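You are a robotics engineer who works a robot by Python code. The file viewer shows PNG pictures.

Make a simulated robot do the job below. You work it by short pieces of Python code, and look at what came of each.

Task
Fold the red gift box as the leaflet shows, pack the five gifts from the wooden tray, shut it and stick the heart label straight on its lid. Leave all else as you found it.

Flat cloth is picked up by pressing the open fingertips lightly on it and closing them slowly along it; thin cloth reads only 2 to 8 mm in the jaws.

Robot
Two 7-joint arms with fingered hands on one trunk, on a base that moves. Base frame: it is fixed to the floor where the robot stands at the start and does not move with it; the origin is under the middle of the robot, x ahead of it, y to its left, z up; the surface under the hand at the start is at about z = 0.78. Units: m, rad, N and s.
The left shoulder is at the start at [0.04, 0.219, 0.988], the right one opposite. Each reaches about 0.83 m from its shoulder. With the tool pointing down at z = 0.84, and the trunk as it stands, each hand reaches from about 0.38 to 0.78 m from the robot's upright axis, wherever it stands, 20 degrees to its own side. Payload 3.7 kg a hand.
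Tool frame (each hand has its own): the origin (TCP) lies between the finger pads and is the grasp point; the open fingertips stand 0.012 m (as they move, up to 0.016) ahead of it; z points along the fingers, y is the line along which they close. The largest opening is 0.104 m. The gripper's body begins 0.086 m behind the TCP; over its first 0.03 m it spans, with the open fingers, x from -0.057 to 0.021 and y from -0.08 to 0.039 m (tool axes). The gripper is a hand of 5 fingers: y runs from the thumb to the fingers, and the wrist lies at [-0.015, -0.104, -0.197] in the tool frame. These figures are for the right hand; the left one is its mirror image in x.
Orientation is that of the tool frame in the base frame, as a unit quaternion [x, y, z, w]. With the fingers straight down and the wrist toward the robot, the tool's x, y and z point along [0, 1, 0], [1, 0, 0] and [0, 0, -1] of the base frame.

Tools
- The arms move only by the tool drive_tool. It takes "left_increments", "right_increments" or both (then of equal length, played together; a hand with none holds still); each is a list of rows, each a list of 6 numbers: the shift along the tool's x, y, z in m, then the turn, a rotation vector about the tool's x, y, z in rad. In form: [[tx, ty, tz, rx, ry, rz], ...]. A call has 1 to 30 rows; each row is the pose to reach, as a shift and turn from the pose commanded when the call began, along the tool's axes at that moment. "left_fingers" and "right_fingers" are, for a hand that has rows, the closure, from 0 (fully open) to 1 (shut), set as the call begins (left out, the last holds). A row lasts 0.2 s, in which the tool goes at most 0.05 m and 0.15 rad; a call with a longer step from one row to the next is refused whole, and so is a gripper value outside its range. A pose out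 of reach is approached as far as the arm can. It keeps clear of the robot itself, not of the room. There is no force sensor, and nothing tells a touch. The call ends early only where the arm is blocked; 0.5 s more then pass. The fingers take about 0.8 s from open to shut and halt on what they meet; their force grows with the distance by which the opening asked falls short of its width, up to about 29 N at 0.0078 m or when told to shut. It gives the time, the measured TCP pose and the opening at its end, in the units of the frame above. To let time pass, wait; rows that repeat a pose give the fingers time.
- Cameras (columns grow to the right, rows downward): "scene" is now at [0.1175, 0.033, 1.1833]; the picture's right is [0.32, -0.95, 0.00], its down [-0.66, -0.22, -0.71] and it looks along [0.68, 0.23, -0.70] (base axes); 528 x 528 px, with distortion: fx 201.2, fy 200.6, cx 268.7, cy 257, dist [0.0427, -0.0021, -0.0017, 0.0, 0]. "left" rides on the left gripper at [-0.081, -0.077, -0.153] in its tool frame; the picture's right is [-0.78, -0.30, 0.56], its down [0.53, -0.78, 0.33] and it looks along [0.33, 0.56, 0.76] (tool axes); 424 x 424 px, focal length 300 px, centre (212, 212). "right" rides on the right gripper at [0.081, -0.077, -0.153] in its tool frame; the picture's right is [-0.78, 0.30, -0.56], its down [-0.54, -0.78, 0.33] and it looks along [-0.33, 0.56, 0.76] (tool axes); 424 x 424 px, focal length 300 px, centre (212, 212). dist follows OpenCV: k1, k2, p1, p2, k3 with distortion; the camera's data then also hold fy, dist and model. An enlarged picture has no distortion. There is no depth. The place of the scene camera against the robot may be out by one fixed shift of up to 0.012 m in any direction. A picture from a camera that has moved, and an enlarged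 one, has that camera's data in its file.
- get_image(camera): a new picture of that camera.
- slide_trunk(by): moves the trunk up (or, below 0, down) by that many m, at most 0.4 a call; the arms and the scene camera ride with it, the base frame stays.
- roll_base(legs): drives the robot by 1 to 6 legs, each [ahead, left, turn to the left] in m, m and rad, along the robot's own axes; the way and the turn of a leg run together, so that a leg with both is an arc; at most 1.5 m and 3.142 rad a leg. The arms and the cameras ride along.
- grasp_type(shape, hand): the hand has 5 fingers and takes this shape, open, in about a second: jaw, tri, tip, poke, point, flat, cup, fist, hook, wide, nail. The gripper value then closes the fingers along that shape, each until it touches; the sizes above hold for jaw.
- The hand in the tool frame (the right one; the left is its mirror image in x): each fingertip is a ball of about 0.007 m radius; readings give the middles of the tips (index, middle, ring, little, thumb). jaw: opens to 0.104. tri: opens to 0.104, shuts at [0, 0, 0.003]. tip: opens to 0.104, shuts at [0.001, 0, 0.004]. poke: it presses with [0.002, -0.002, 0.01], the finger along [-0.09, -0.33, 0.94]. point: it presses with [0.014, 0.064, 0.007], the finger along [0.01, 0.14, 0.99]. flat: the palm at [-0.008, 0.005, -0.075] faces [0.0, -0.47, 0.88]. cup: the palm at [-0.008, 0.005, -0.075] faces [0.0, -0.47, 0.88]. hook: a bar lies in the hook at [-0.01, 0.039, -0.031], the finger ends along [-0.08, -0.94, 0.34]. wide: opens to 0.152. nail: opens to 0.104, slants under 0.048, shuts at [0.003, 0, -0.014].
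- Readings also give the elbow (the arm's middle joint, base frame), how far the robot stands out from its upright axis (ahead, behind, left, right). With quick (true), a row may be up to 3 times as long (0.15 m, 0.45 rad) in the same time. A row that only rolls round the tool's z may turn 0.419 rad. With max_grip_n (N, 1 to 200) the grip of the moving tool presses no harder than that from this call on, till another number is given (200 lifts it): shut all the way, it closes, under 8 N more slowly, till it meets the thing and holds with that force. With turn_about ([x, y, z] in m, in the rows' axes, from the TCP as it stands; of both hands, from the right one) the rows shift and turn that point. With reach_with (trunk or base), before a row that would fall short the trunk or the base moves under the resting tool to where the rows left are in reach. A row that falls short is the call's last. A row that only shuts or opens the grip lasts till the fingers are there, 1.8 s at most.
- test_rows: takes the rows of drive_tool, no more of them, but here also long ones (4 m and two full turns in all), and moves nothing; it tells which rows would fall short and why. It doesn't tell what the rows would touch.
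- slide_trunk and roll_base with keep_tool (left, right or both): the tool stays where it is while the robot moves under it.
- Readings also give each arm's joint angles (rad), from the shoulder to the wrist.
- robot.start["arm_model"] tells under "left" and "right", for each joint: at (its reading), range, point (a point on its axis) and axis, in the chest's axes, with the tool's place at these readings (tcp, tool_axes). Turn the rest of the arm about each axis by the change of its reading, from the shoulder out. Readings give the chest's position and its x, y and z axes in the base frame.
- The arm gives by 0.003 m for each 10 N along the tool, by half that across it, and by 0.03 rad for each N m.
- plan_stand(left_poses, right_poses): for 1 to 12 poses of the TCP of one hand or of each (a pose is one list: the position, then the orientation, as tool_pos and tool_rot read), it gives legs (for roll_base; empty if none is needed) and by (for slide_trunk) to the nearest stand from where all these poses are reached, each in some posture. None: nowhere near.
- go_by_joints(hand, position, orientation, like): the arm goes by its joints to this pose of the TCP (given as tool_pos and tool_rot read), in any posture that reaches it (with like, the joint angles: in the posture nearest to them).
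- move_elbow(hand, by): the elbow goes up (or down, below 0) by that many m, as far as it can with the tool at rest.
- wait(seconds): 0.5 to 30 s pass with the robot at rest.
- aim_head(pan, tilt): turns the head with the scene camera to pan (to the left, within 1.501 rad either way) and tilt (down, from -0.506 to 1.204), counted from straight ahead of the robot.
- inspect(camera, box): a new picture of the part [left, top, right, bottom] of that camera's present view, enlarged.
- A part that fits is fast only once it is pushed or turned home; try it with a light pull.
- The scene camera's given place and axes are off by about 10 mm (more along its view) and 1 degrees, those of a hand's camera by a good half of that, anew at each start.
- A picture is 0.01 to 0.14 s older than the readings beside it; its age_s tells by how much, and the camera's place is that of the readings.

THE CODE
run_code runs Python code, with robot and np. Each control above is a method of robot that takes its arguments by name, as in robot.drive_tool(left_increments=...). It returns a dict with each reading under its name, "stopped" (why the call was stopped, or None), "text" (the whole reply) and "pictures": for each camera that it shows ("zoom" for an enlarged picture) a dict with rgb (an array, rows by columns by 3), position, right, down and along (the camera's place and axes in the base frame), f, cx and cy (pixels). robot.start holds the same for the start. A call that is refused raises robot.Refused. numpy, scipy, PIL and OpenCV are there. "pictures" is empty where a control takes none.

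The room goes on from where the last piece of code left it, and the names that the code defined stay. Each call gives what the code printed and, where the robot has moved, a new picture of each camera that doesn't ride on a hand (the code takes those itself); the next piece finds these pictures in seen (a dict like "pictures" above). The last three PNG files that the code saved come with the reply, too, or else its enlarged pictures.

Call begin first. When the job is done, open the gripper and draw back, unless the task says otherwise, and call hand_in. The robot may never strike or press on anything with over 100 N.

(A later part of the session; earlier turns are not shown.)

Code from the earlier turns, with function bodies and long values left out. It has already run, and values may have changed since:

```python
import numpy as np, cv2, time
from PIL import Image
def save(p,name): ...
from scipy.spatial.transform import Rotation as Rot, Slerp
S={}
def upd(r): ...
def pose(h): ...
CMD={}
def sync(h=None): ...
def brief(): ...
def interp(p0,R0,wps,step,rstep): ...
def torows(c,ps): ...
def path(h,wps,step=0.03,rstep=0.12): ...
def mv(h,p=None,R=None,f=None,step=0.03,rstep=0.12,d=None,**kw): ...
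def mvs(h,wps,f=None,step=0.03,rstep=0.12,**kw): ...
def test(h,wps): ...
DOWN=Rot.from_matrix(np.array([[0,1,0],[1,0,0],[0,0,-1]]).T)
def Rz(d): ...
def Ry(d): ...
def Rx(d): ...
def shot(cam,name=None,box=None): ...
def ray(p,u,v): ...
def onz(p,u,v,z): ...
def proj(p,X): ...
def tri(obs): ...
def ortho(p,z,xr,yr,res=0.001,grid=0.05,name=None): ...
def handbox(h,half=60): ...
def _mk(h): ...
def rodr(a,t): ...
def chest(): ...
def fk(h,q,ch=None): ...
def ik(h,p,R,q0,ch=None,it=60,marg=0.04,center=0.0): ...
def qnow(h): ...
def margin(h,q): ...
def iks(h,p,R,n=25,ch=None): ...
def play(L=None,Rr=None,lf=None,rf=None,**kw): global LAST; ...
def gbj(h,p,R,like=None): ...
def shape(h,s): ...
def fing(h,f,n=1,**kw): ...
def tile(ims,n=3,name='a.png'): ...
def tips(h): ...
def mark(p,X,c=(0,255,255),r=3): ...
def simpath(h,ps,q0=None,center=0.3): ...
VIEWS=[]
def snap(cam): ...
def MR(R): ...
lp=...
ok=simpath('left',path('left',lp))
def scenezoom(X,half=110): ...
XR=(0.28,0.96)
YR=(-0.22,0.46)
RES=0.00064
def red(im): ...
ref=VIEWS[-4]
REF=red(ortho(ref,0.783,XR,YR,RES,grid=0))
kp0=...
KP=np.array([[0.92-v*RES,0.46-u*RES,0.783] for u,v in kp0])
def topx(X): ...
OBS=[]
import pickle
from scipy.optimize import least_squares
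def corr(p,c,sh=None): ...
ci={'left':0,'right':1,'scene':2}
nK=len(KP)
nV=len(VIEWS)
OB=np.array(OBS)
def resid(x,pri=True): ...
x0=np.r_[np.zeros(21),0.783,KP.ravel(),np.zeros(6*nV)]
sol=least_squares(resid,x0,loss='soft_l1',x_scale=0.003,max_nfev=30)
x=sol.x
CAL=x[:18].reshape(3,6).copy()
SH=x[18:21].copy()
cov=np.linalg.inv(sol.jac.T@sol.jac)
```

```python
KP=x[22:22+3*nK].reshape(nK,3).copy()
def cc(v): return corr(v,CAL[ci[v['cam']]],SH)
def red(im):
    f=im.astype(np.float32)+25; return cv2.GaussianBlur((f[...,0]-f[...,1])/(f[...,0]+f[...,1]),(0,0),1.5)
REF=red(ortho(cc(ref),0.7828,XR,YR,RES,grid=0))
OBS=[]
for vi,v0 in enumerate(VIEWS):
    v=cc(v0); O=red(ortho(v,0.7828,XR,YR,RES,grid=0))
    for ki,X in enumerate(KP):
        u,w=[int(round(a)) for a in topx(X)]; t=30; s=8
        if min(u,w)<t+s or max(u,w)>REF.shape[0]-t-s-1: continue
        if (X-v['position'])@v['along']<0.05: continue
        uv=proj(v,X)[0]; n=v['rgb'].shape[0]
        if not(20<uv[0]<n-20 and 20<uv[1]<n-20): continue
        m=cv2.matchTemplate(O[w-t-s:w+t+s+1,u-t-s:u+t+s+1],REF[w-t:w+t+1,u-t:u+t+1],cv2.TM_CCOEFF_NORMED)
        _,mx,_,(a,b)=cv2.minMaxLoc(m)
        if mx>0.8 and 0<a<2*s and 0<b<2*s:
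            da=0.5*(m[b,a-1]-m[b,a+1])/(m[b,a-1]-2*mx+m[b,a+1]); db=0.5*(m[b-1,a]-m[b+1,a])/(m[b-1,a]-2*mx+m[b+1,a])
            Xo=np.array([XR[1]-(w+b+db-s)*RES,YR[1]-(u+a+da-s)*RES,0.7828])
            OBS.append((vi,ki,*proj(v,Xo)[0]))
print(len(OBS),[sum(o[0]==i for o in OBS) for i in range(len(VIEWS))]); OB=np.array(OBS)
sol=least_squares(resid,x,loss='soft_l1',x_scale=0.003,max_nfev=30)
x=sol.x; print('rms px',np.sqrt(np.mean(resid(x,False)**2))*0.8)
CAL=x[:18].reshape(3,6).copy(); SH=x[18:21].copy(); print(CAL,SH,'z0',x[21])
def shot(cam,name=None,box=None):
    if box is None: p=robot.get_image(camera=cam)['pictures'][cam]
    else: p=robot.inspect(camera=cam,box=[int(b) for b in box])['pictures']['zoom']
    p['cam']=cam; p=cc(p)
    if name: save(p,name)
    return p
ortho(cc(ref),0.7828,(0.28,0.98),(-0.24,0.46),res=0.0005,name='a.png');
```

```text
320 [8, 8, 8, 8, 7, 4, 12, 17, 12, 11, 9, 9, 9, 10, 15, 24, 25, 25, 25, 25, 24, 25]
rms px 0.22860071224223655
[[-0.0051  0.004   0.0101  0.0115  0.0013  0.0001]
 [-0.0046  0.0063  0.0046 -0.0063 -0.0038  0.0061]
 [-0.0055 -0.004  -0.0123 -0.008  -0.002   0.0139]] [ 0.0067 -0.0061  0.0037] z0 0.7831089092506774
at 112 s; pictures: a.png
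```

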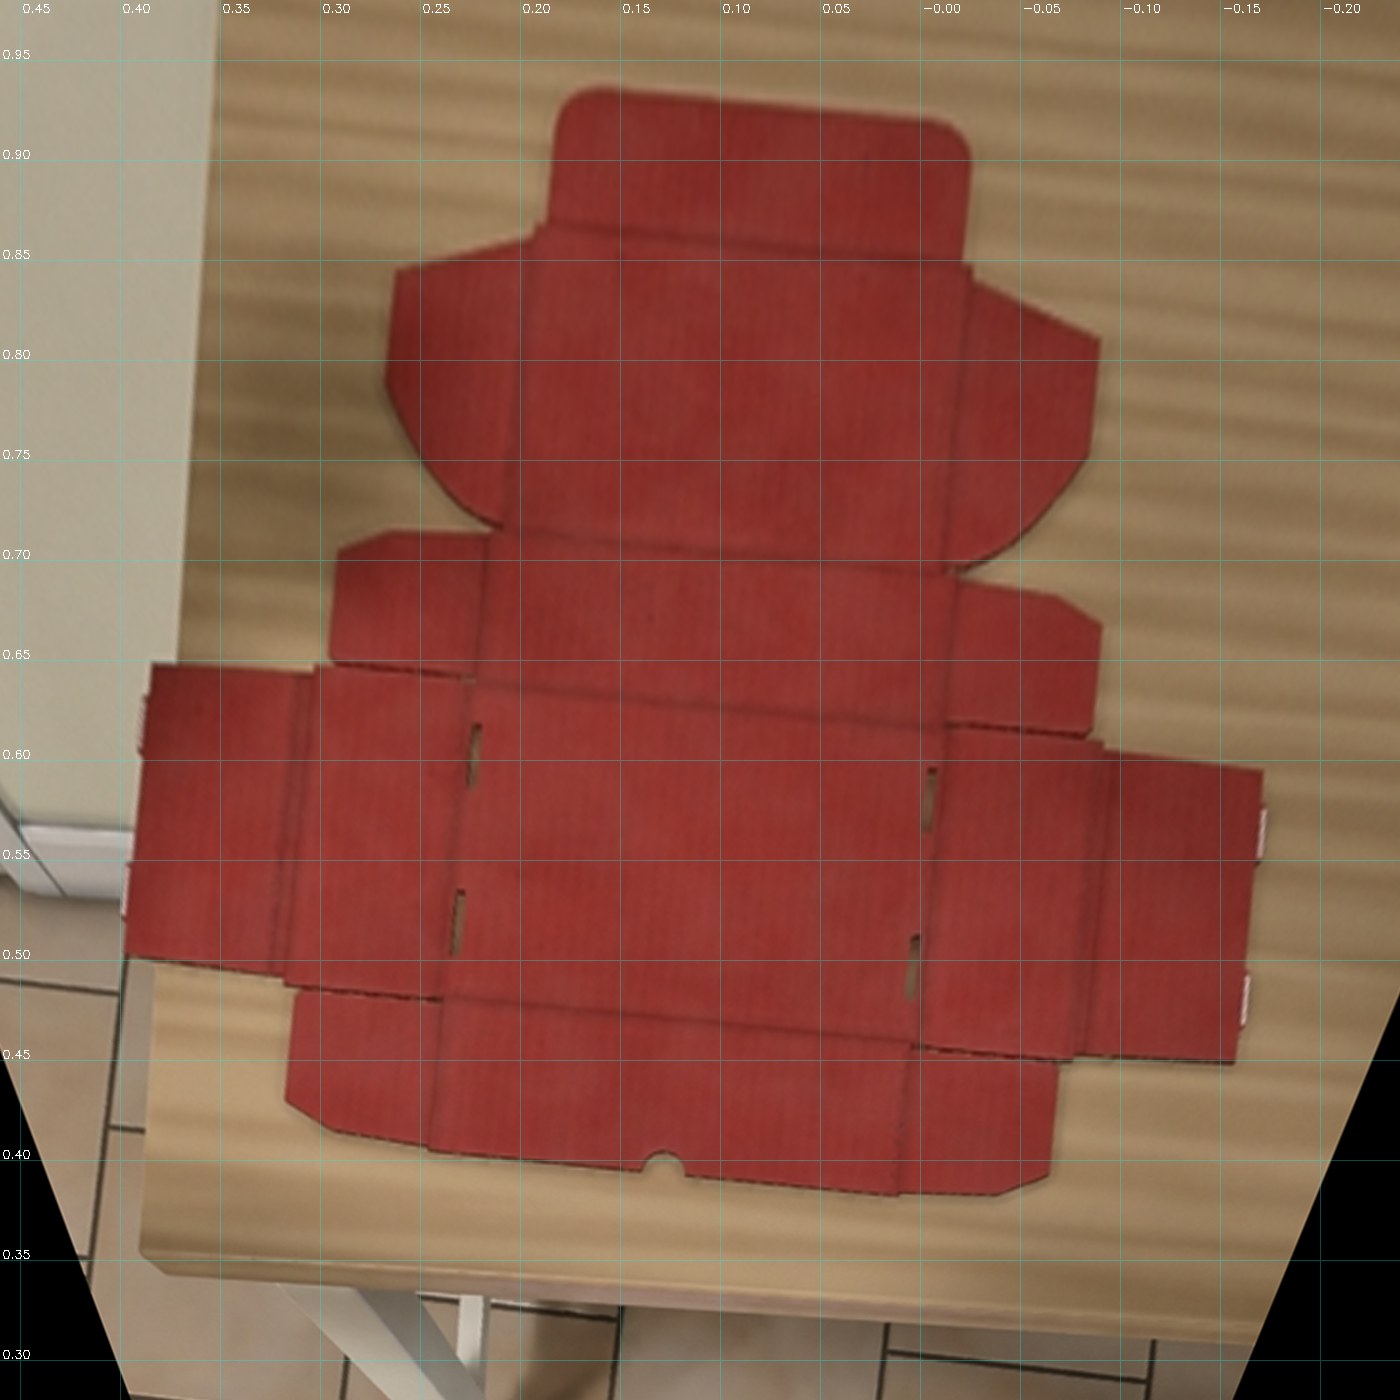

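```python
BOX=[0.5494,0.1127,-5.55]; ZT=0.7805
def bw(u,v,w=0.0,B=None):
    B=B or BOX; return np.array([B[0],B[1],ZT])+Rz(B[2]).apply([u,v,w])
def wb(X,B=None):
    B=B or BOX; return Rz(-B[2]).apply(np.array(X)-np.array([B[0],B[1],ZT]))
def toB(p,B=None):
    B=B or BOX; q=dict(p); q['position']=wb(p['position'],B)
    for k in('right','down','along'): q[k]=Rz(-B[2]).apply(p[k])
    return q
ortho(toB(cc(ref)),0.0026,(-0.18,0.40),(-0.30,0.30),res=0.0004,grid=0.02,name='a.png');
ortho(toB(cc(VIEWS[1])),0.0026,(-0.16,0.16),(-0.30,0.02),res=0.00025,grid=0.02,name='b.png');
```

```text
at 112 s; pictures: a.png, b.png
```

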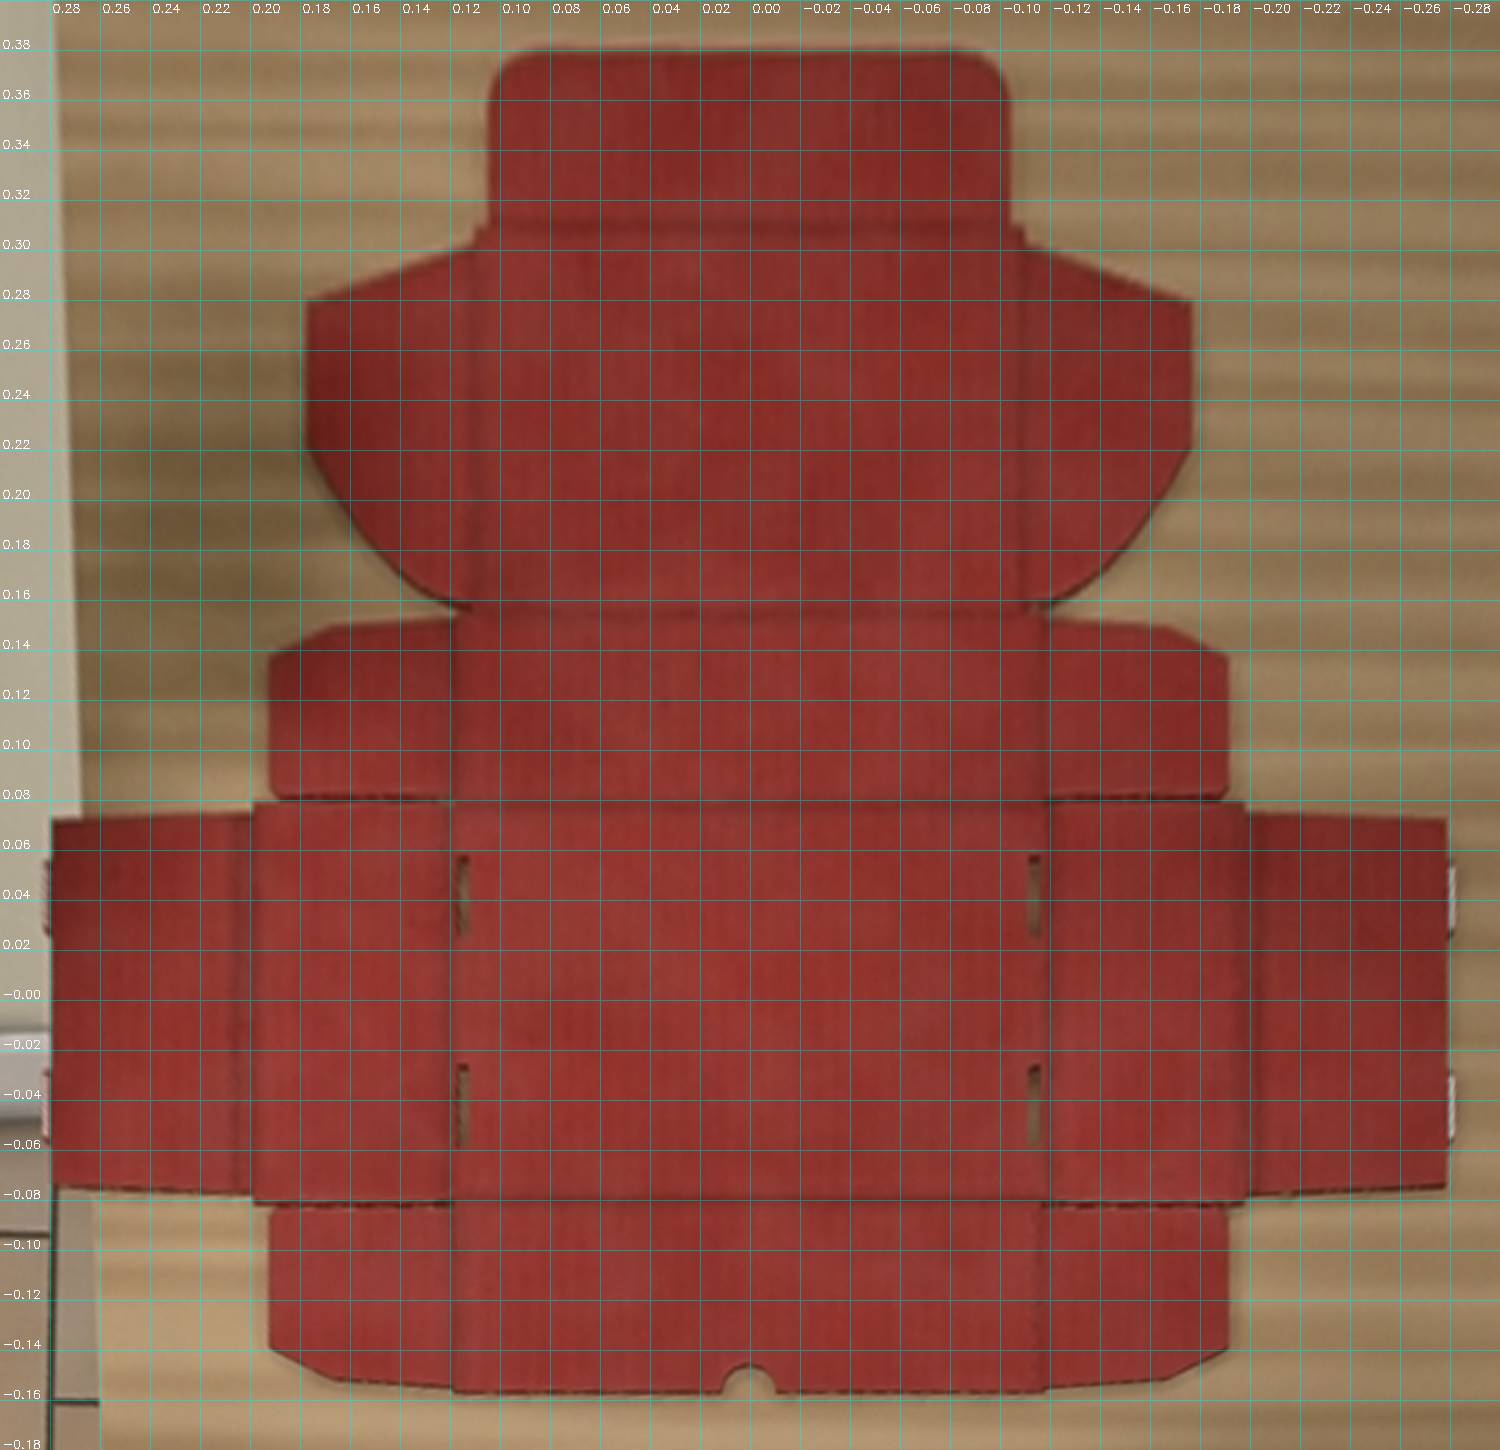

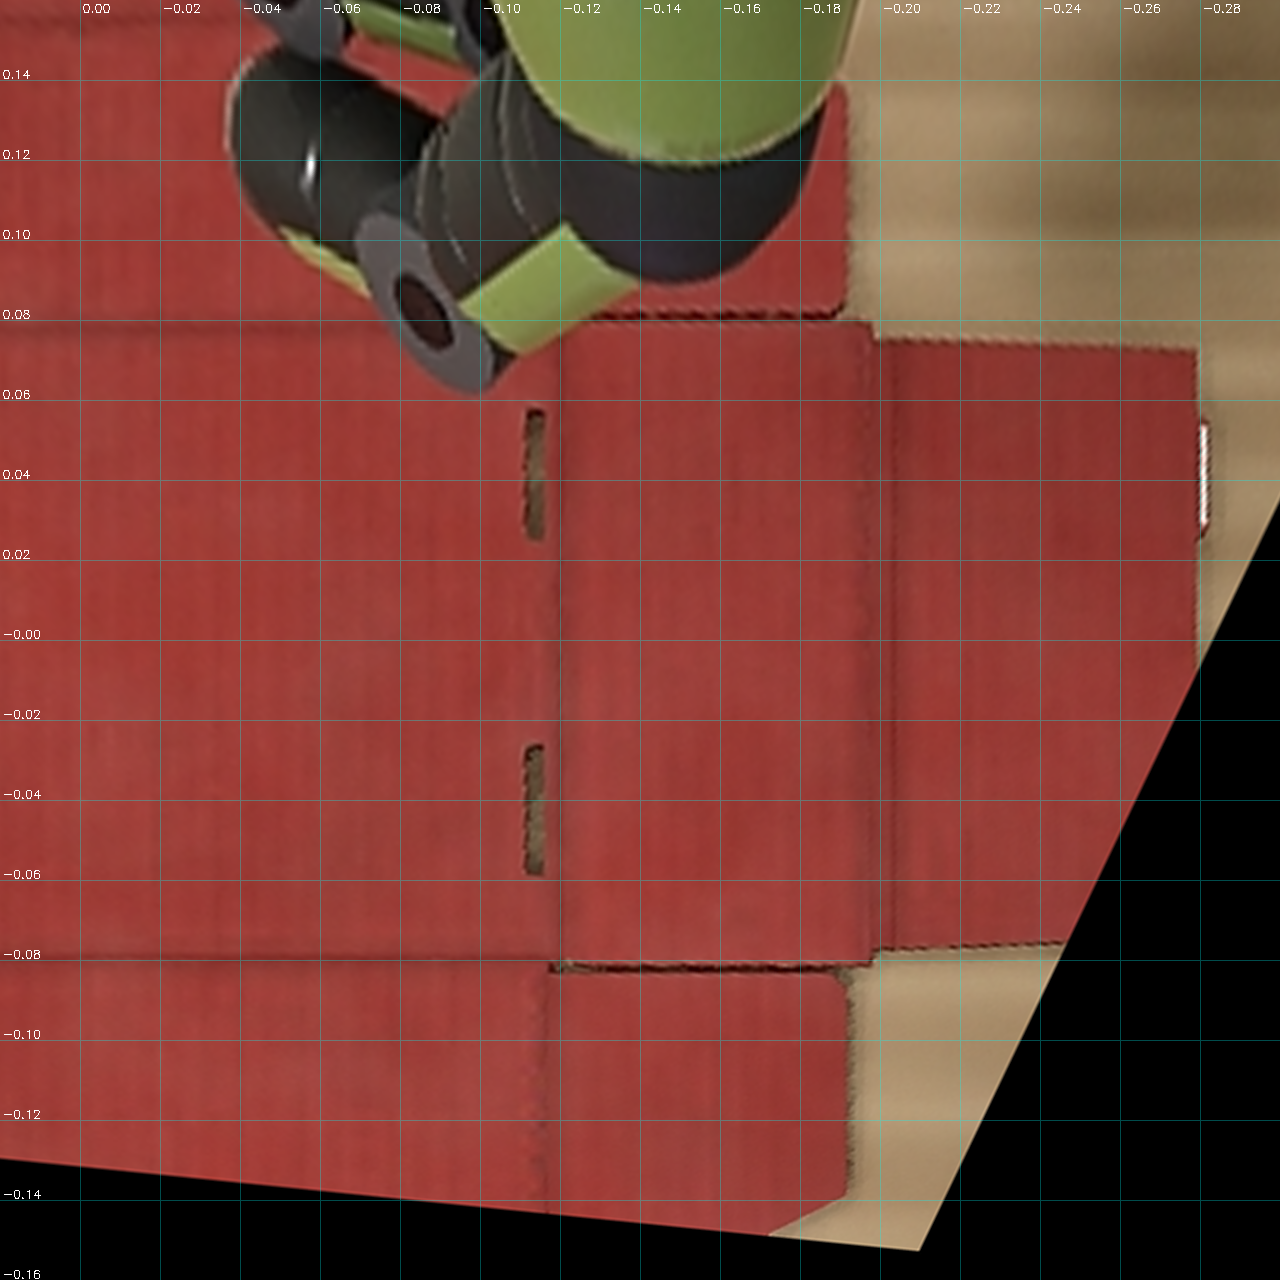

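```python
BOX=[0.5490,0.1128,-5.55]; ZT=0.781
A0=dict(F=0,B=0,lid=0,tuck=0,wL=0,wR=0,eFL=0,eFR=0,eBL=0,eBR=0,sL=0,sR=0,tL=0,tR=0,iL=0,iR=0)
ANG=dict(A0); W0=0.001
def hinge(pt,ax,deg):
    T=np.eye(4); R=rodr(np.array(ax,float),np.radians(deg)); T[:3,:3]=R; T[:3,3]=np.array(pt)-R@np.array(pt); return T
def frames(A):
    T={'base':np.eye(4)}
    T['F']=hinge([-0.0785,0,W0],[0,1,0],A['F']); T['B']=hinge([0.0785,0,W0],[0,-1,0],A['B'])
    T['lid']=T['B']@hinge([0.155,0,W0],[0,-1,0],A['lid']); T['tuck']=T['lid']@hinge([0.310,0,W0],[0,-1,0],A['tuck'])
    for n,s in(('L',1),('R',-1)):
        T['w'+n]=T['lid']@hinge([0,s*0.110,W0],[s,0,0],A['w'+n])
        T['eF'+n]=T['F']@hinge([0,s*0.117,W0],[s,0,0],A['eF'+n]); T['eB'+n]=T['B']@hinge([0,s*0.117,W0],[s,0,0],A['eB'+n])
        T['s'+n]=hinge([0,s*0.120,W0],[s,0,0],A['s'+n]); T['t'+n]=T['s'+n]@hinge([0,s*0.1975,W0],[s,0,0],A['t'+n]); T['i'+n]=T['t'+n]@hinge([0,s*0.2035,W0],[s,0,0],A['i'+n])
    return T
POLY={'base':[(-.0785,-.12),(-.0785,.12),(.0785,.12),(.0785,-.12)],'F':[(-.0785,-.118),(-.156,-.118),(-.156,-.011),(-.146,0),(-.156,.011),(-.156,.118),(-.0785,.118)],
 'B':[(.0785,-.117),(.155,-.117),(.155,.117),(.0785,.117)],'lid':[(.155,-.11),(.31,-.11),(.31,.11),(.155,.11)],
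 'tuck':[(.31,-.104),(.362,-.104),(.376,-.098),(.381,-.084),(.381,.084),(.376,.098),(.362,.104),(.31,.104)]}
for n,s in(('L',1),('R',-1)):
    f=lambda L:[(u,s*v) for u,v in L]
    POLY['w'+n]=f([(.157,.11),(.163,.127),(.174,.142),(.195,.16),(.223,.177),(.28,.177),(.303,.11)])
    POLY['eF'+n]=f([(-.082,.117),(-.082,.188),(-.086,.192),(-.138,.192),(-.151,.167),(-.154,.117)])
    POLY['eB'+n]=f([(.082,.117),(.082,.188),(.086,.192),(.138,.192),(.151,.167),(.154,.117)])
    POLY['s'+n]=f([(-.08,.12),(-.08,.1975),(.08,.1975),(.08,.12)]); POLY['t'+n]=f([(-.076,.1975),(-.076,.2035),(.076,.2035),(.076,.1975)])
    POLY['i'+n]=f([(-.076,.2035),(-.073,.279),(.073,.279),(.076,.2035)])
SLOTS=[[(a*.026,s*.112),(a*.058,s*.112),(a*.058,s*.1165),(a*.026,s*.1165)] for a in(1,-1) for s in(1,-1)]
def pp(k,u,v,n=0.0,A=None,B=None,T=None):
    T=T or frames(A or ANG); X=T[k]@np.array([u,v,W0+n,1]); return bw(*X[:3],B=B)
def over(p,A=None,B=None,hands=True,alpha=0.6):
    im=np.ascontiguousarray(p['rgb']).astype(np.uint8).copy(); ov=im.copy(); T=frames(A or ANG)
    for k,L in list(POLY.items())+[('base',s) for s in SLOTS]:
        X=np.array([pp(k,u,v,T=T,B=B) for u,v in L]); X=np.r_[X,X[:1]]
        for a,b in zip(X[:-1],X[1:]):
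            Y=np.linspace(a,b,8); Y=Y[(Y-p['position'])@p['along']>0.03]
            if len(Y)>1:
                uv=proj(p,Y)-0.5
                if np.abs(uv).max()<4000: cv2.polylines(ov,[np.round(uv*8).astype(np.int32)],False,(0,255,255),1,cv2.LINE_AA,3)
    if hands:
        for h in('left','right'):
            for X in tips(h)[[0,4]]:
                if (X-p['position'])@p['along']>0.03:
                    u,v=proj(p,X)[0]
                    if abs(u)<4000 and abs(v)<4000: cv2.circle(ov,(int(u),int(v)),3,(255,255,0),1)
    return cv2.addWeighted(ov,alpha,im,1-alpha,0)
def RB(R): return Rz(BOX[2])*R
def guard(h,ps):
    ok,m,q=simpath(h,ps)
    if not ok: raise RuntimeError(f'guard: {h} row {m}/{len(ps)} unreachable q={q.round(2)}')
    return m
def mvs(h,wps,f=None,step=0.03,rstep=0.12,force=False,**kw):
    ps=path(h,wps,step,rstep)
    if not force: guard(h,ps)
    return play(L=ps,lf=f,**kw) if h=='left' else play(Rr=ps,rf=f,**kw)
def mv(h,p=None,R=None,f=None,step=0.03,rstep=0.12,d=None,**kw):
    if p is None: p=CMD[h][0]+(np.array(d) if d is not None else 0)
    return mvs(h,[(p,R)],f,step,rstep,**kw)
for nm,h,p,R in[('hold','left',bw(0.02,0.03,0.012),RB(Rz(-80)*DOWN)),('scoop','right',bw(-0.14,-0.05,0.0),RB(Ry(-6)*DOWN)),('scoop20','right',bw(-0.14,-0.05,0.0),RB(Rz(25)*Ry(-6)*DOWN)),('push','right',bw(0.0,-0.05,0.07),RB(Ry(-20)*DOWN))]:
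    q,e,Ps=ik(h,p,R,qnow(h),center=0.5,it=100); print(nm,q.round(2),round(e,4),round(margin(h,q),2),Ps[3])
print(S['chest position'])
```

```text
hold [ 1.11  0.27 -1.18  0.94  1.6  -1.13 -1.02] 0.0 0.67 [0.33   0.3998 1.0168]
scoop [ 0.98  0.43 -1.64  2.07  0.21 -1.68  1.71] 0.0 0.32 [ 0.2875 -0.2193  0.9812]
scoop20 [ 0.83  0.61 -1.45  2.13  0.21 -1.3   1.2 ] 0.0 0.38 [ 0.2432 -0.2684  0.9647]
push [ 1.04  0.43 -1.43  1.84  0.09 -1.5   1.47] 0.0 0.51 [ 0.2984 -0.2184  0.9978]
[0.0064, 0.1185, 1.1463]
at 112 s; pictures: none, as the robot has not moved
```

```python
shape('left','tip'); shape('right','nail')
RH=RB(Rz(-80)*DOWN)
mv('left',bw(0.025,0.045,0.10),RH,f=0.25)
mv('left',bw(0.025,0.045,0.022))
def avg(h,n=3):
    P=[];F=[]
    for i in range(n):
        fing(h,None); P.append(pose(h)[0]); F.append(S[h+'_fingertips'])
    return np.mean(P,0),np.mean(F,0)
for w in [0.018,0.016,0.014,0.013,0.012,0.011,0.010]:
    mv('left',bw(0.025,0.045,w)); p,F=avg('left',1); print(w,((p-CMD['left'][0])*1000).round(1),F[0],F[4],tips('left')[[0,4],2],S['chest position'][2])
z=scenezoom(bw(0,0,0),100); z=shot('scene',None,[170,200,370,400]); h=shot('left')
tile([over(z),over(h)],2)
```

```text
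0.018 [ 0.5 -1.7  2.7] [0.0005 0.0448 0.004 ] [ 0.0007 -0.0479  0.0031] [0.7977 0.7986] 1.145
0.016 [ 0.7 -2.3  1.7] [0.0005 0.0448 0.004 ] [ 0.0007 -0.0479  0.0031] [0.7948 0.7955] 1.145
0.014 [ 0.3 -1.   1.4] [0.0005 0.0448 0.004 ] [ 0.0007 -0.0479  0.0031] [0.7925 0.7932] 1.145
0.013 [-0.4 -1.5  1.5] [0.0005 0.0448 0.004 ] [ 0.0007 -0.0479  0.0031] [0.7915 0.7924] 1.145
0.012 [-0.2 -1.1  2.3] [0.0005 0.0448 0.004 ] [ 0.0007 -0.0479  0.0031] [0.7913 0.7922] 1.145
0.011 [-0.8 -1.   2.1] [0.0005 0.0448 0.004 ] [ 0.0007 -0.0479  0.0031] [0.7902 0.7909] 1.145
0.01 [-0.8 -1.2  2.9] [0.0005 0.0448 0.004 ] [ 0.0007 -0.0479  0.0031] [0.79   0.7907] 1.145
at 124 s; pictures: scene, a.png
```

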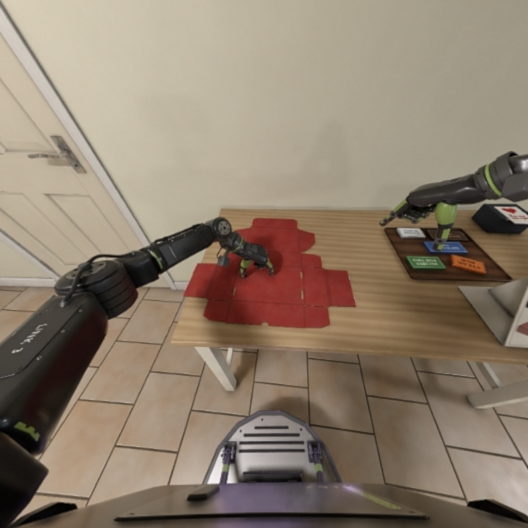

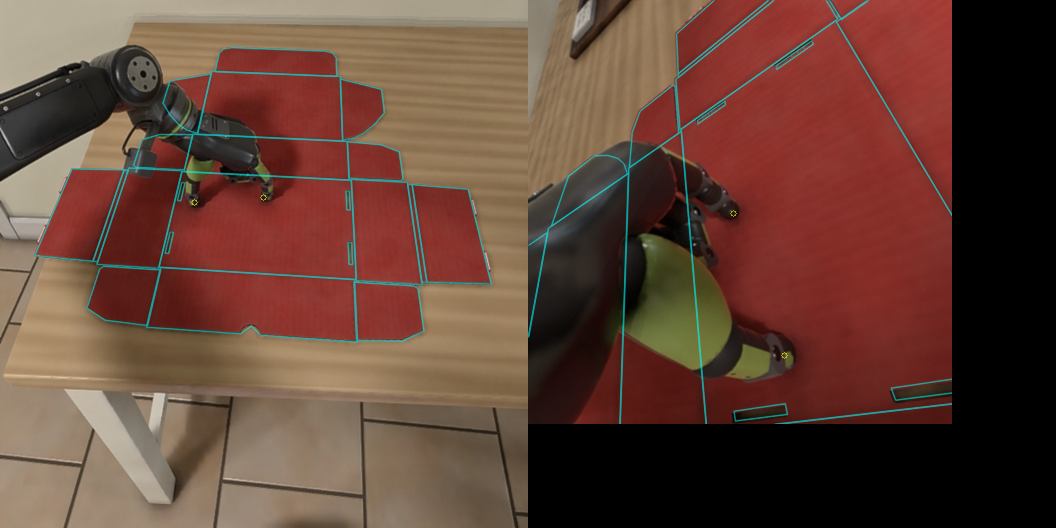

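```python
for w in [0.009,0.008]:
    mv('left',bw(0.025,0.045,w)); print(w,((pose('left')[0]-CMD['left'][0])*1000).round(1),S['left_fingertips'][0],S['left_fingertips'][4],tips('left')[[0,4],2])
RS=RB(Rz(15)*Ry(-7)*DOWN)
TH=np.array([0.001,-0.031,-0.015])
def at(X,R,off): return np.array(X)-R.apply(off)
mv('right',at(bw(-0.175,-0.06,0.12),RS,TH),RS,f=0.56)
mv('right',at(bw(-0.175,-0.06,0.025),RS,TH)); brief(); print(tips('right')[[0,4]],S['right_fingertips'])
def zoomat(cam,X,half,name=None):
    p=shot(cam); n=p['rgb'].shape[0]; u,v=proj(p,X)[0]; u=np.clip(u,half,n-half); v=np.clip(v,half,n-half)
    return shot(cam,name,[u-half,v-half,u+half,v+half])
z=zoomat('scene',bw(-0.15,-0.05,0.02),45); h=shot('right'); l=shot('left')
tile([over(z),over(h),over(l)],3)
```

```text
0.009 [ 0.4 -0.6  4.1] [-0.0001, 0.0419, 0.0042] [0.0006, -0.0447, 0.0041] [0.79   0.7899]
0.008 [-1.2 -2.   4.8] [-0.0001, 0.047, 0.0041] [0.0, -0.0446, 0.0029] [0.7895 0.7911]
t=132.6 
 left: p=[0.5784 0.1531 0.7937] z=[ 0. -0. -1.] y=[ 0.07 -1.    0.  ] err=[ 0.2 -2.1  4.7]mm 0.2deg w=0.0814 el=[0.3379, 0.4138, 1.0514]
 right: p=[0.4024 0.0742 0.7957] z=[ 0.12  0.02 -0.99] y=[0.98 0.16 0.12] err=[ 1.1 -0.2  0.8]mm 0.3deg w=0.0448 el=[0.3037, -0.2476, 1.0377]
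[[0.4302 0.0805 0.8139]
 [0.3708 0.0702 0.807 ]] [[0.0016, 0.0304, -0.0146], [-0.0096, -0.0045, -0.0471], [-0.0245, -0.0072, -0.055], [-0.0368, -0.0089, -0.0622], [0.0011, -0.0302, -0.0151]]
at 133 s; pictures: scene, a.png
```

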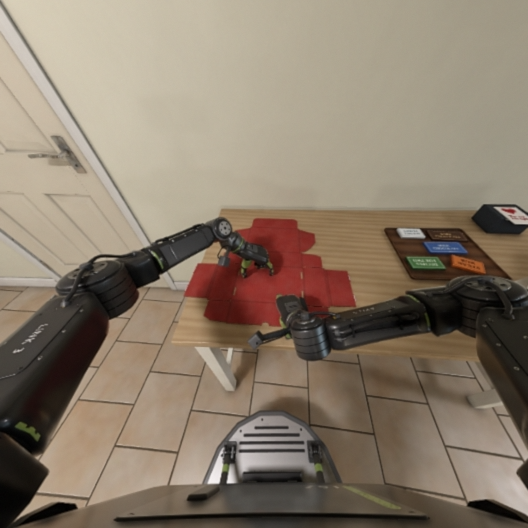

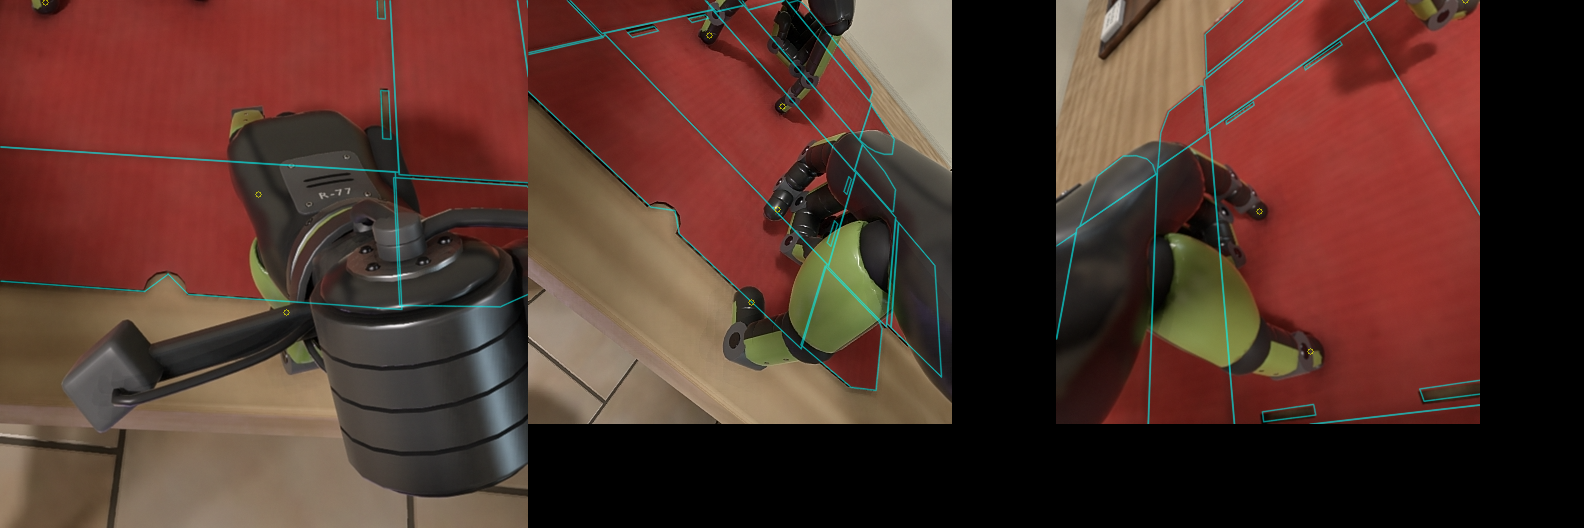

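```python
for w in [0.014,0.012,0.010,0.009,0.008,0.007,0.006,0.005]:
    mv('right',at(bw(-0.175,-0.06,w),RS,TH)); print(w,((pose('right')[0]-CMD['right'][0])*1000).round(1),S['right_fingertips'][4],tips('right')[[0,4],2])
h=zoomat('right',tips('right')[4],60)
tile([over(h),shot('right')['rgb']],2)
```

```text
0.014 [1.5 1.5 0.4] [0.0011, -0.0302, -0.0151] [0.8024 0.7957]
0.012 [3.1 1.3 1.1] [0.0011, -0.0302, -0.0151] [0.8012 0.7943]
0.01 [2.6 1.  2. ] [0.0011, -0.0302, -0.0151] [0.8001 0.7932]
0.009 [ 1.5  1.7 -0.1] [0.0011, -0.0302, -0.0151] [0.797  0.7901]
0.008 [2.2 0.2 1. ] [0.0011, -0.0302, -0.0151] [0.7971 0.7902]
0.007 [3.  0.9 0.9] [0.0011, -0.0302, -0.0151] [0.796  0.7891]
0.006 [ 2.  -0.8  0.6] [0.0011, -0.0302, -0.0151] [0.7946 0.7879]
0.005 [ 1.8 -0.5  1.4] [0.0014, -0.0309, -0.0143] [0.7944 0.7868]
at 137 s; pictures: scene, a.png
```

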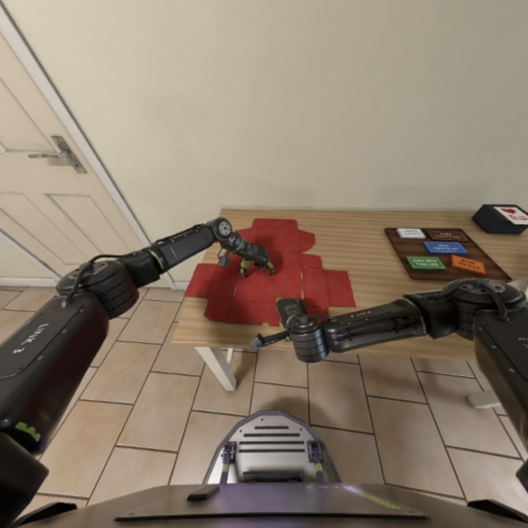

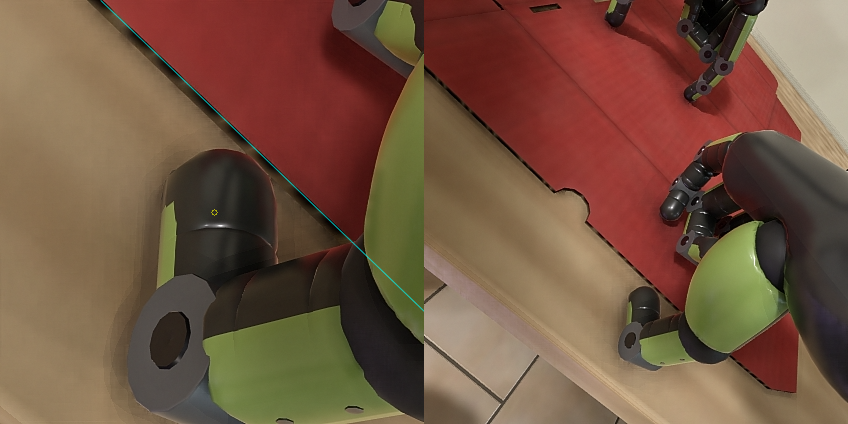

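```python
ims=[]
mv('right',at(bw(-0.175,-0.06,0.004),RS,TH))
for u in [-0.168,-0.163,-0.158]:
    mv('right',at(bw(u,-0.06,0.004),RS,TH),step=0.003); print(u,((pose('right')[0]-CMD['right'][0])*1000).round(1),S['right_fingertips'][4],wb(tips('right')[4]))
    ims.append(over(zoomat('right',tips('right')[4],70)))
tile(ims,3)
```

```text
-0.168 [0.9 0.8 3.9] [0.0014, -0.0309, -0.0143] [-0.167  -0.0587  0.0074]
-0.163 [0.9 1.9 2.1] [0.0013, -0.0306, -0.0135] [-0.1617 -0.0576  0.0049]
-0.158 [-0.9  2.3  2.8] [0.0007, -0.031, -0.0146] [-0.1589 -0.0581  0.0066]
at 141 s; pictures: scene, a.png
```

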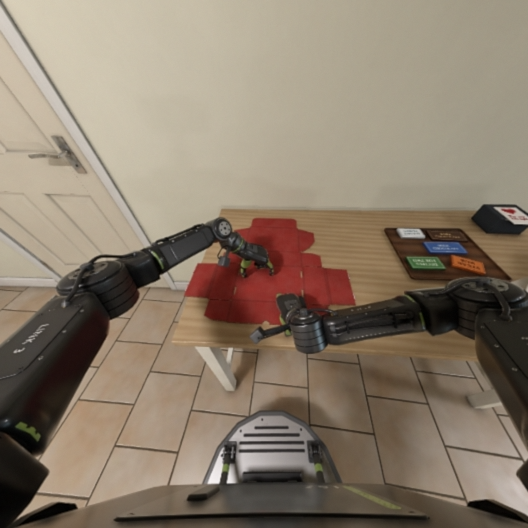

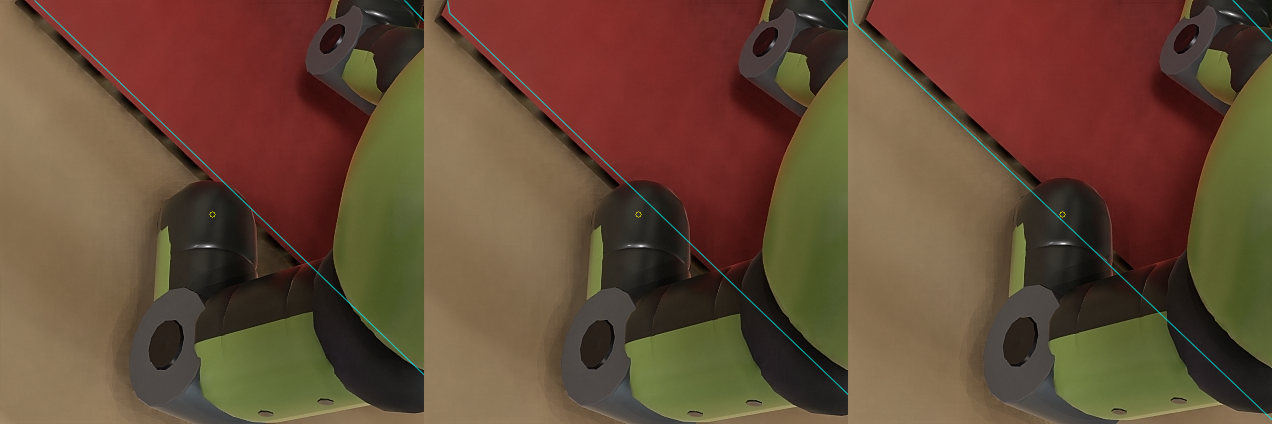

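```python
ims=[]
for dz in [0.006,0.012,0.020]:
    du=0.0775-np.sqrt(0.0775**2-dz**2)
    mv('right',at(bw(-0.158+du,-0.06,0.005+dz),RS,TH),step=0.002); print(dz,((pose('right')[0]-CMD['right'][0])*1000).round(1),S['right_fingertips'][4],wb(tips('right')[4]))
    ims.append(over(zoomat('right',tips('right')[4],110)))
ims.append(over(shot('scene',None,[170,200,370,400])))
tile(ims,4)
```

```text
0.006 [0.8 1.4 0.2] [-0.0001, -0.0305, -0.0149] [-0.1563 -0.0593  0.0112]
0.012 [ 1.7 -0.   1.1] [0.0008, -0.031, -0.0149] [-0.1553 -0.06    0.018 ]
0.02 [ 2.4 -0.3  0.9] [0.0008, -0.031, -0.0149] [-0.1529 -0.0601  0.0258]
at 145 s; pictures: scene
```

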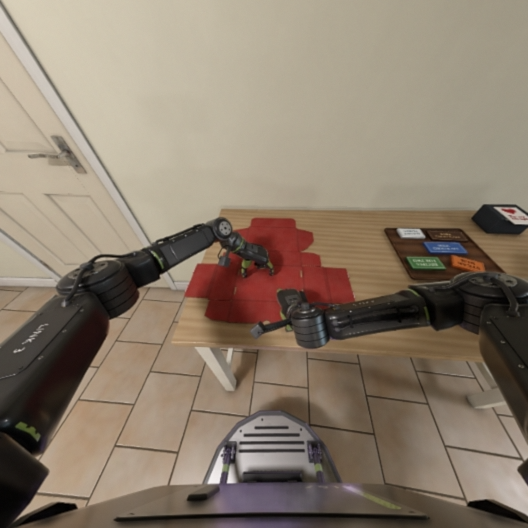

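View /workdir/runs/start0/a.png

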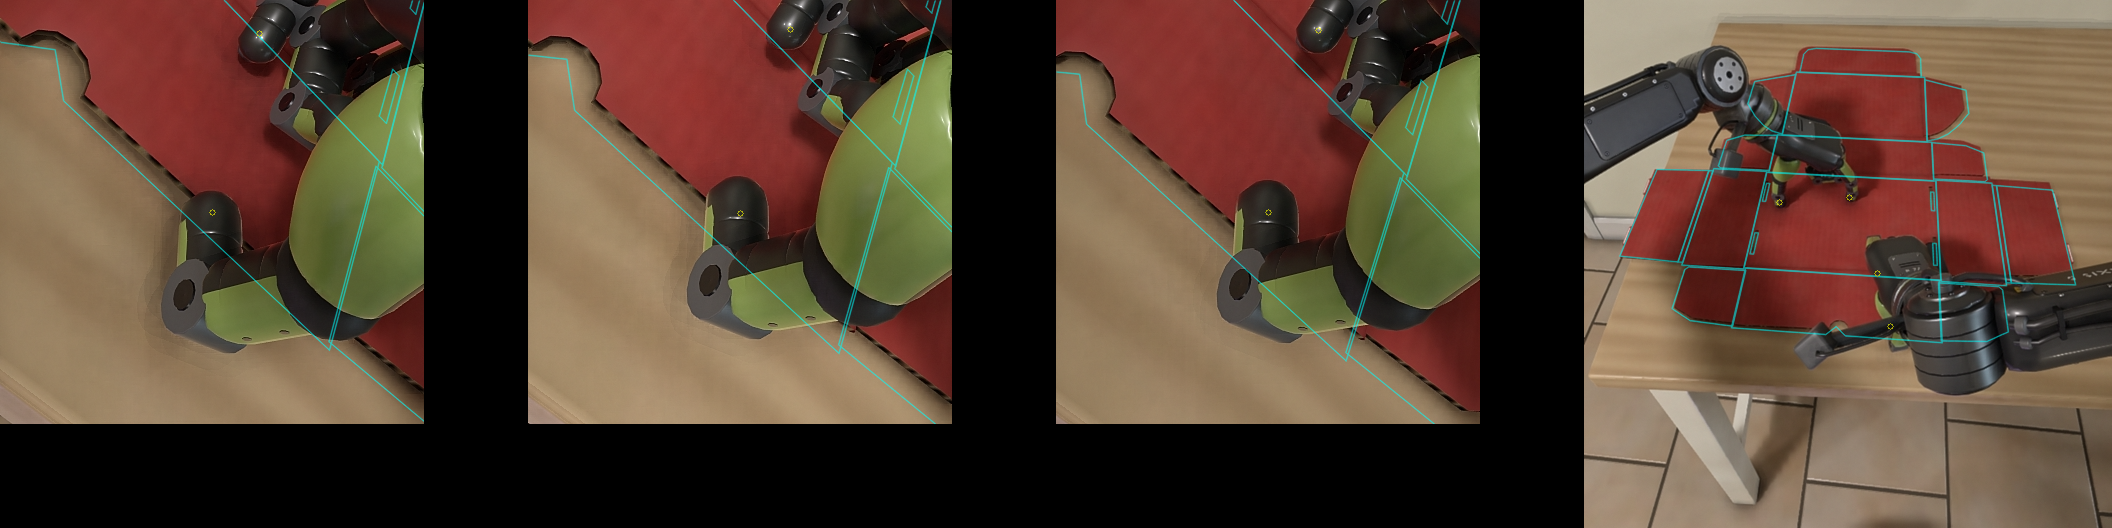

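```python
from matplotlib.path import Path as _P
```

```text
Traceback (most recent call last):
  File "code33", line 2, in <module>
    from matplotlib.path import Path as _P
ModuleNotFoundError: No module named 'matplotlib'
at 145 s; pictures: none, as the robot has not moved
```

```python
from scipy.ndimage import map_coordinates
def inpoly(P,L):
    L=np.array(L); x,y=P[:,0],P[:,1]; c=np.zeros(len(P),bool)
    for a,b in zip(L,np.roll(L,-1,0)):
        if a[1]!=b[1]: c^=((a[1]>y)!=(b[1]>y))&(x<(b[0]-a[0])*(y-a[1])/(b[1]-a[1])+a[0])
    return c
SAMP={}
for k,L in POLY.items():
    pts=[]
    for L2 in [L]+(SLOTS if k=='base' else []):
        L2=np.array(L2)
        for a,b in zip(L2,np.roll(L2,-1,0)):
            n=max(1,int(np.linalg.norm(b-a)/0.006)); pts+=[a+(b-a)*(i+.5)/n for i in range(n)]
    SAMP[k]=np.c_[np.array(pts),np.full(len(pts),W0),np.ones(len(pts))]
def modelpts(A,B,keys=None):
    T=frames(A); X=np.concatenate([(SAMP[k]@T[k].T)[:,:3] for k in (keys or SAMP)])
    return np.array([B[0],B[1],ZT])+X@Rz(B[2]).as_matrix().T
def visible(p,A,B,keys=None):
    T=frames(A); X=np.concatenate([(SAMP[k]@T[k].T)[:,:3] for k in (keys or SAMP)]); o=wb(p['position'],B); vis=np.ones(len(X),bool)
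    for k in POLY:
        Ti=np.linalg.inv(T[k]); Xl=X@Ti[:3,:3].T+Ti[:3,3]; ol=Ti[:3,:3]@o+Ti[:3,3]
        t=(W0-ol[2])/(Xl[:,2]-ol[2]+1e-12); I=ol+(Xl-ol)*t[:,None]
        vis&=~((t>0)&((1-t)*np.linalg.norm(Xl-ol,axis=1)>0.004)&inpoly(I[:,:2],POLY[k]))
    return vis
def prep(p):
    if 'dt' in p: return
    im=p['rgb'].astype(np.float32); rd=(im[...,0]>1.55*im[...,1])&(im[...,0]>1.45*im[...,2])&(im[...,0]>35)
    rd=cv2.morphologyEx(rd.astype(np.uint8),cv2.MORPH_OPEN,np.ones((3,3),np.uint8))
    g=cv2.GaussianBlur(np.log(im+12),(0,0),0.9)
    e=np.zeros(rd.shape,bool)
    for c in(0,1):
        gx=cv2.Sobel(g[...,c],cv2.CV_32F,1,0)*1000; gy=cv2.Sobel(g[...,c],cv2.CV_32F,0,1)*1000
        e|=cv2.Canny(gx.astype(np.int16),gy.astype(np.int16),150,280,L2gradient=True)>0
    near=cv2.dilate(rd,np.ones((7,7),np.uint8))>0
    rob=((im[...,1]>=0.93*im[...,0])&(im.max(2)<125))|((im[...,1]>1.0*im[...,0])&(im[...,1]>1.4*im[...,2]))|(im.max(2)<40)
    rob=cv2.dilate(cv2.morphologyEx(rob.astype(np.uint8),cv2.MORPH_OPEN,np.ones((5,5),np.uint8)),np.ones((9,9),np.uint8))>0
    e&=near&~rob; p['rob']=rob; p['e']=e
    p['dt']=cv2.distanceTransform((~e).astype(np.uint8),cv2.DIST_L2,5)
def fit(pics,names,A=None,B=None,apply=True,scan=None,keys=None,quiet=False):
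    global BOX
    A=dict(A or ANG); B=list(B or BOX)
    for p in pics: prep(p)
    def setp(x):
        a=dict(A); b=list(B)
        for n,v in zip(names,x):
            if n in('x','y'): b['xy'.index(n)]=v/1000
            elif n=='yaw': b[2]=v
            else: a[n]=v
        return a,b
    x=np.array([B['xy'.index(n)]*1000 if n in('x','y') else B[2] if n=='yaw' else A[n] for n in names],float)
    def dists(a,b,vs,cap):
        X=modelpts(a,b,keys); out=[]
        for p,v in zip(pics,vs):
            n=p['dt'].shape[0]; Y=X[v]; uv=np.clip(proj(p,Y)-0.5,0,n-1)
            d=map_coordinates(p['dt'],[uv[:,1],uv[:,0]],order=1); out.append(d)
        return np.concatenate(out)
    def vv(a,b):
        X=modelpts(a,b,keys); vs=[]
        for p in pics:
            n=p['dt'].shape[0]; uv=proj(p,X); ok=((X-p['position'])@p['along']>0.03)&(uv>2).all(1)&(uv<n-3).all(1)&visible(p,a,b,keys)
            i=np.clip(uv,0,n-1).astype(int); ok&=~p['rob'][i[:,1],i[:,0]]; vs.append(ok)
        return vs
    for n,vals in (scan or {}).items():
        j=names.index(n); sc=[]
        for val in vals:
            x[j]=val; a,b=setp(x); d=dists(a,b,vv(a,b),0); sc.append(np.sum(np.exp(-d**2/8)-0.25))
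        x[j]=vals[int(np.argmax(sc))]
    for fs in(5,2.5,1.5):
        vs=vv(*setp(x)); xs=x.copy()
        s=least_squares(lambda d:np.r_[dists(*setp(xs+d-100),vs,0),(d-100)*0.1],np.full(len(x),100.),loss='cauchy',f_scale=fs,diff_step=0.002,max_nfev=25); x=xs+s.x-100
    a,b=setp(x)
    if not quiet: print('fit',dict(zip(names,x.round(1).tolist())),'inl',round(float(np.mean(s.fun<2)),2))
    if apply: ANG.update(a); BOX=b
    return a,b
def tile(ims,n=3,name='a.png'):
    ims=[np.asarray(i).astype(np.uint8) for i in ims]; H=max(i.shape[0] for i in ims)
    ims=[i if i.shape[0]==H else cv2.resize(i,(int(i.shape[1]*H/i.shape[0]),H),interpolation=cv2.INTER_CUBIC) for i in ims]
    while len(ims)%n: ims.append(np.zeros_like(ims[0]))
    im=np.vstack([np.hstack(ims[i:i+n]) for i in range(0,len(ims),n)]); s=1900/max(im.shape)
    if s<1: im=cv2.resize(im,None,fx=s,fy=s,interpolation=cv2.INTER_AREA)
    Image.fromarray(im).save(name)
def look(half=100,X=None):
    global PICS
    PICS=[zoomat('scene',bw(0.03,0,0.04) if X is None else X,half),shot('left'),shot('right')]; return PICS
def show(raw=True,name='a.png'): tile(([p['rgb'] for p in PICS] if raw else [])+[over(p) for p in PICS],3,name)
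B0=list(BOX)
look(); t0=time.time(); fit(PICS,['x','y','yaw']); fit(PICS,['x','y','yaw','F'],scan={'F':np.arange(0,25,2.)}); print(time.time()-t0); show()
```

```text
fit {'x': 553.8, 'y': 114.4, 'yaw': -4.1} inl 0.81
fit {'x': 553.6, 'y': 114.4, 'yaw': -4.1, 'F': 3.4} inl 0.82
1.041527509689331
at 145 s; pictures: a.png
```

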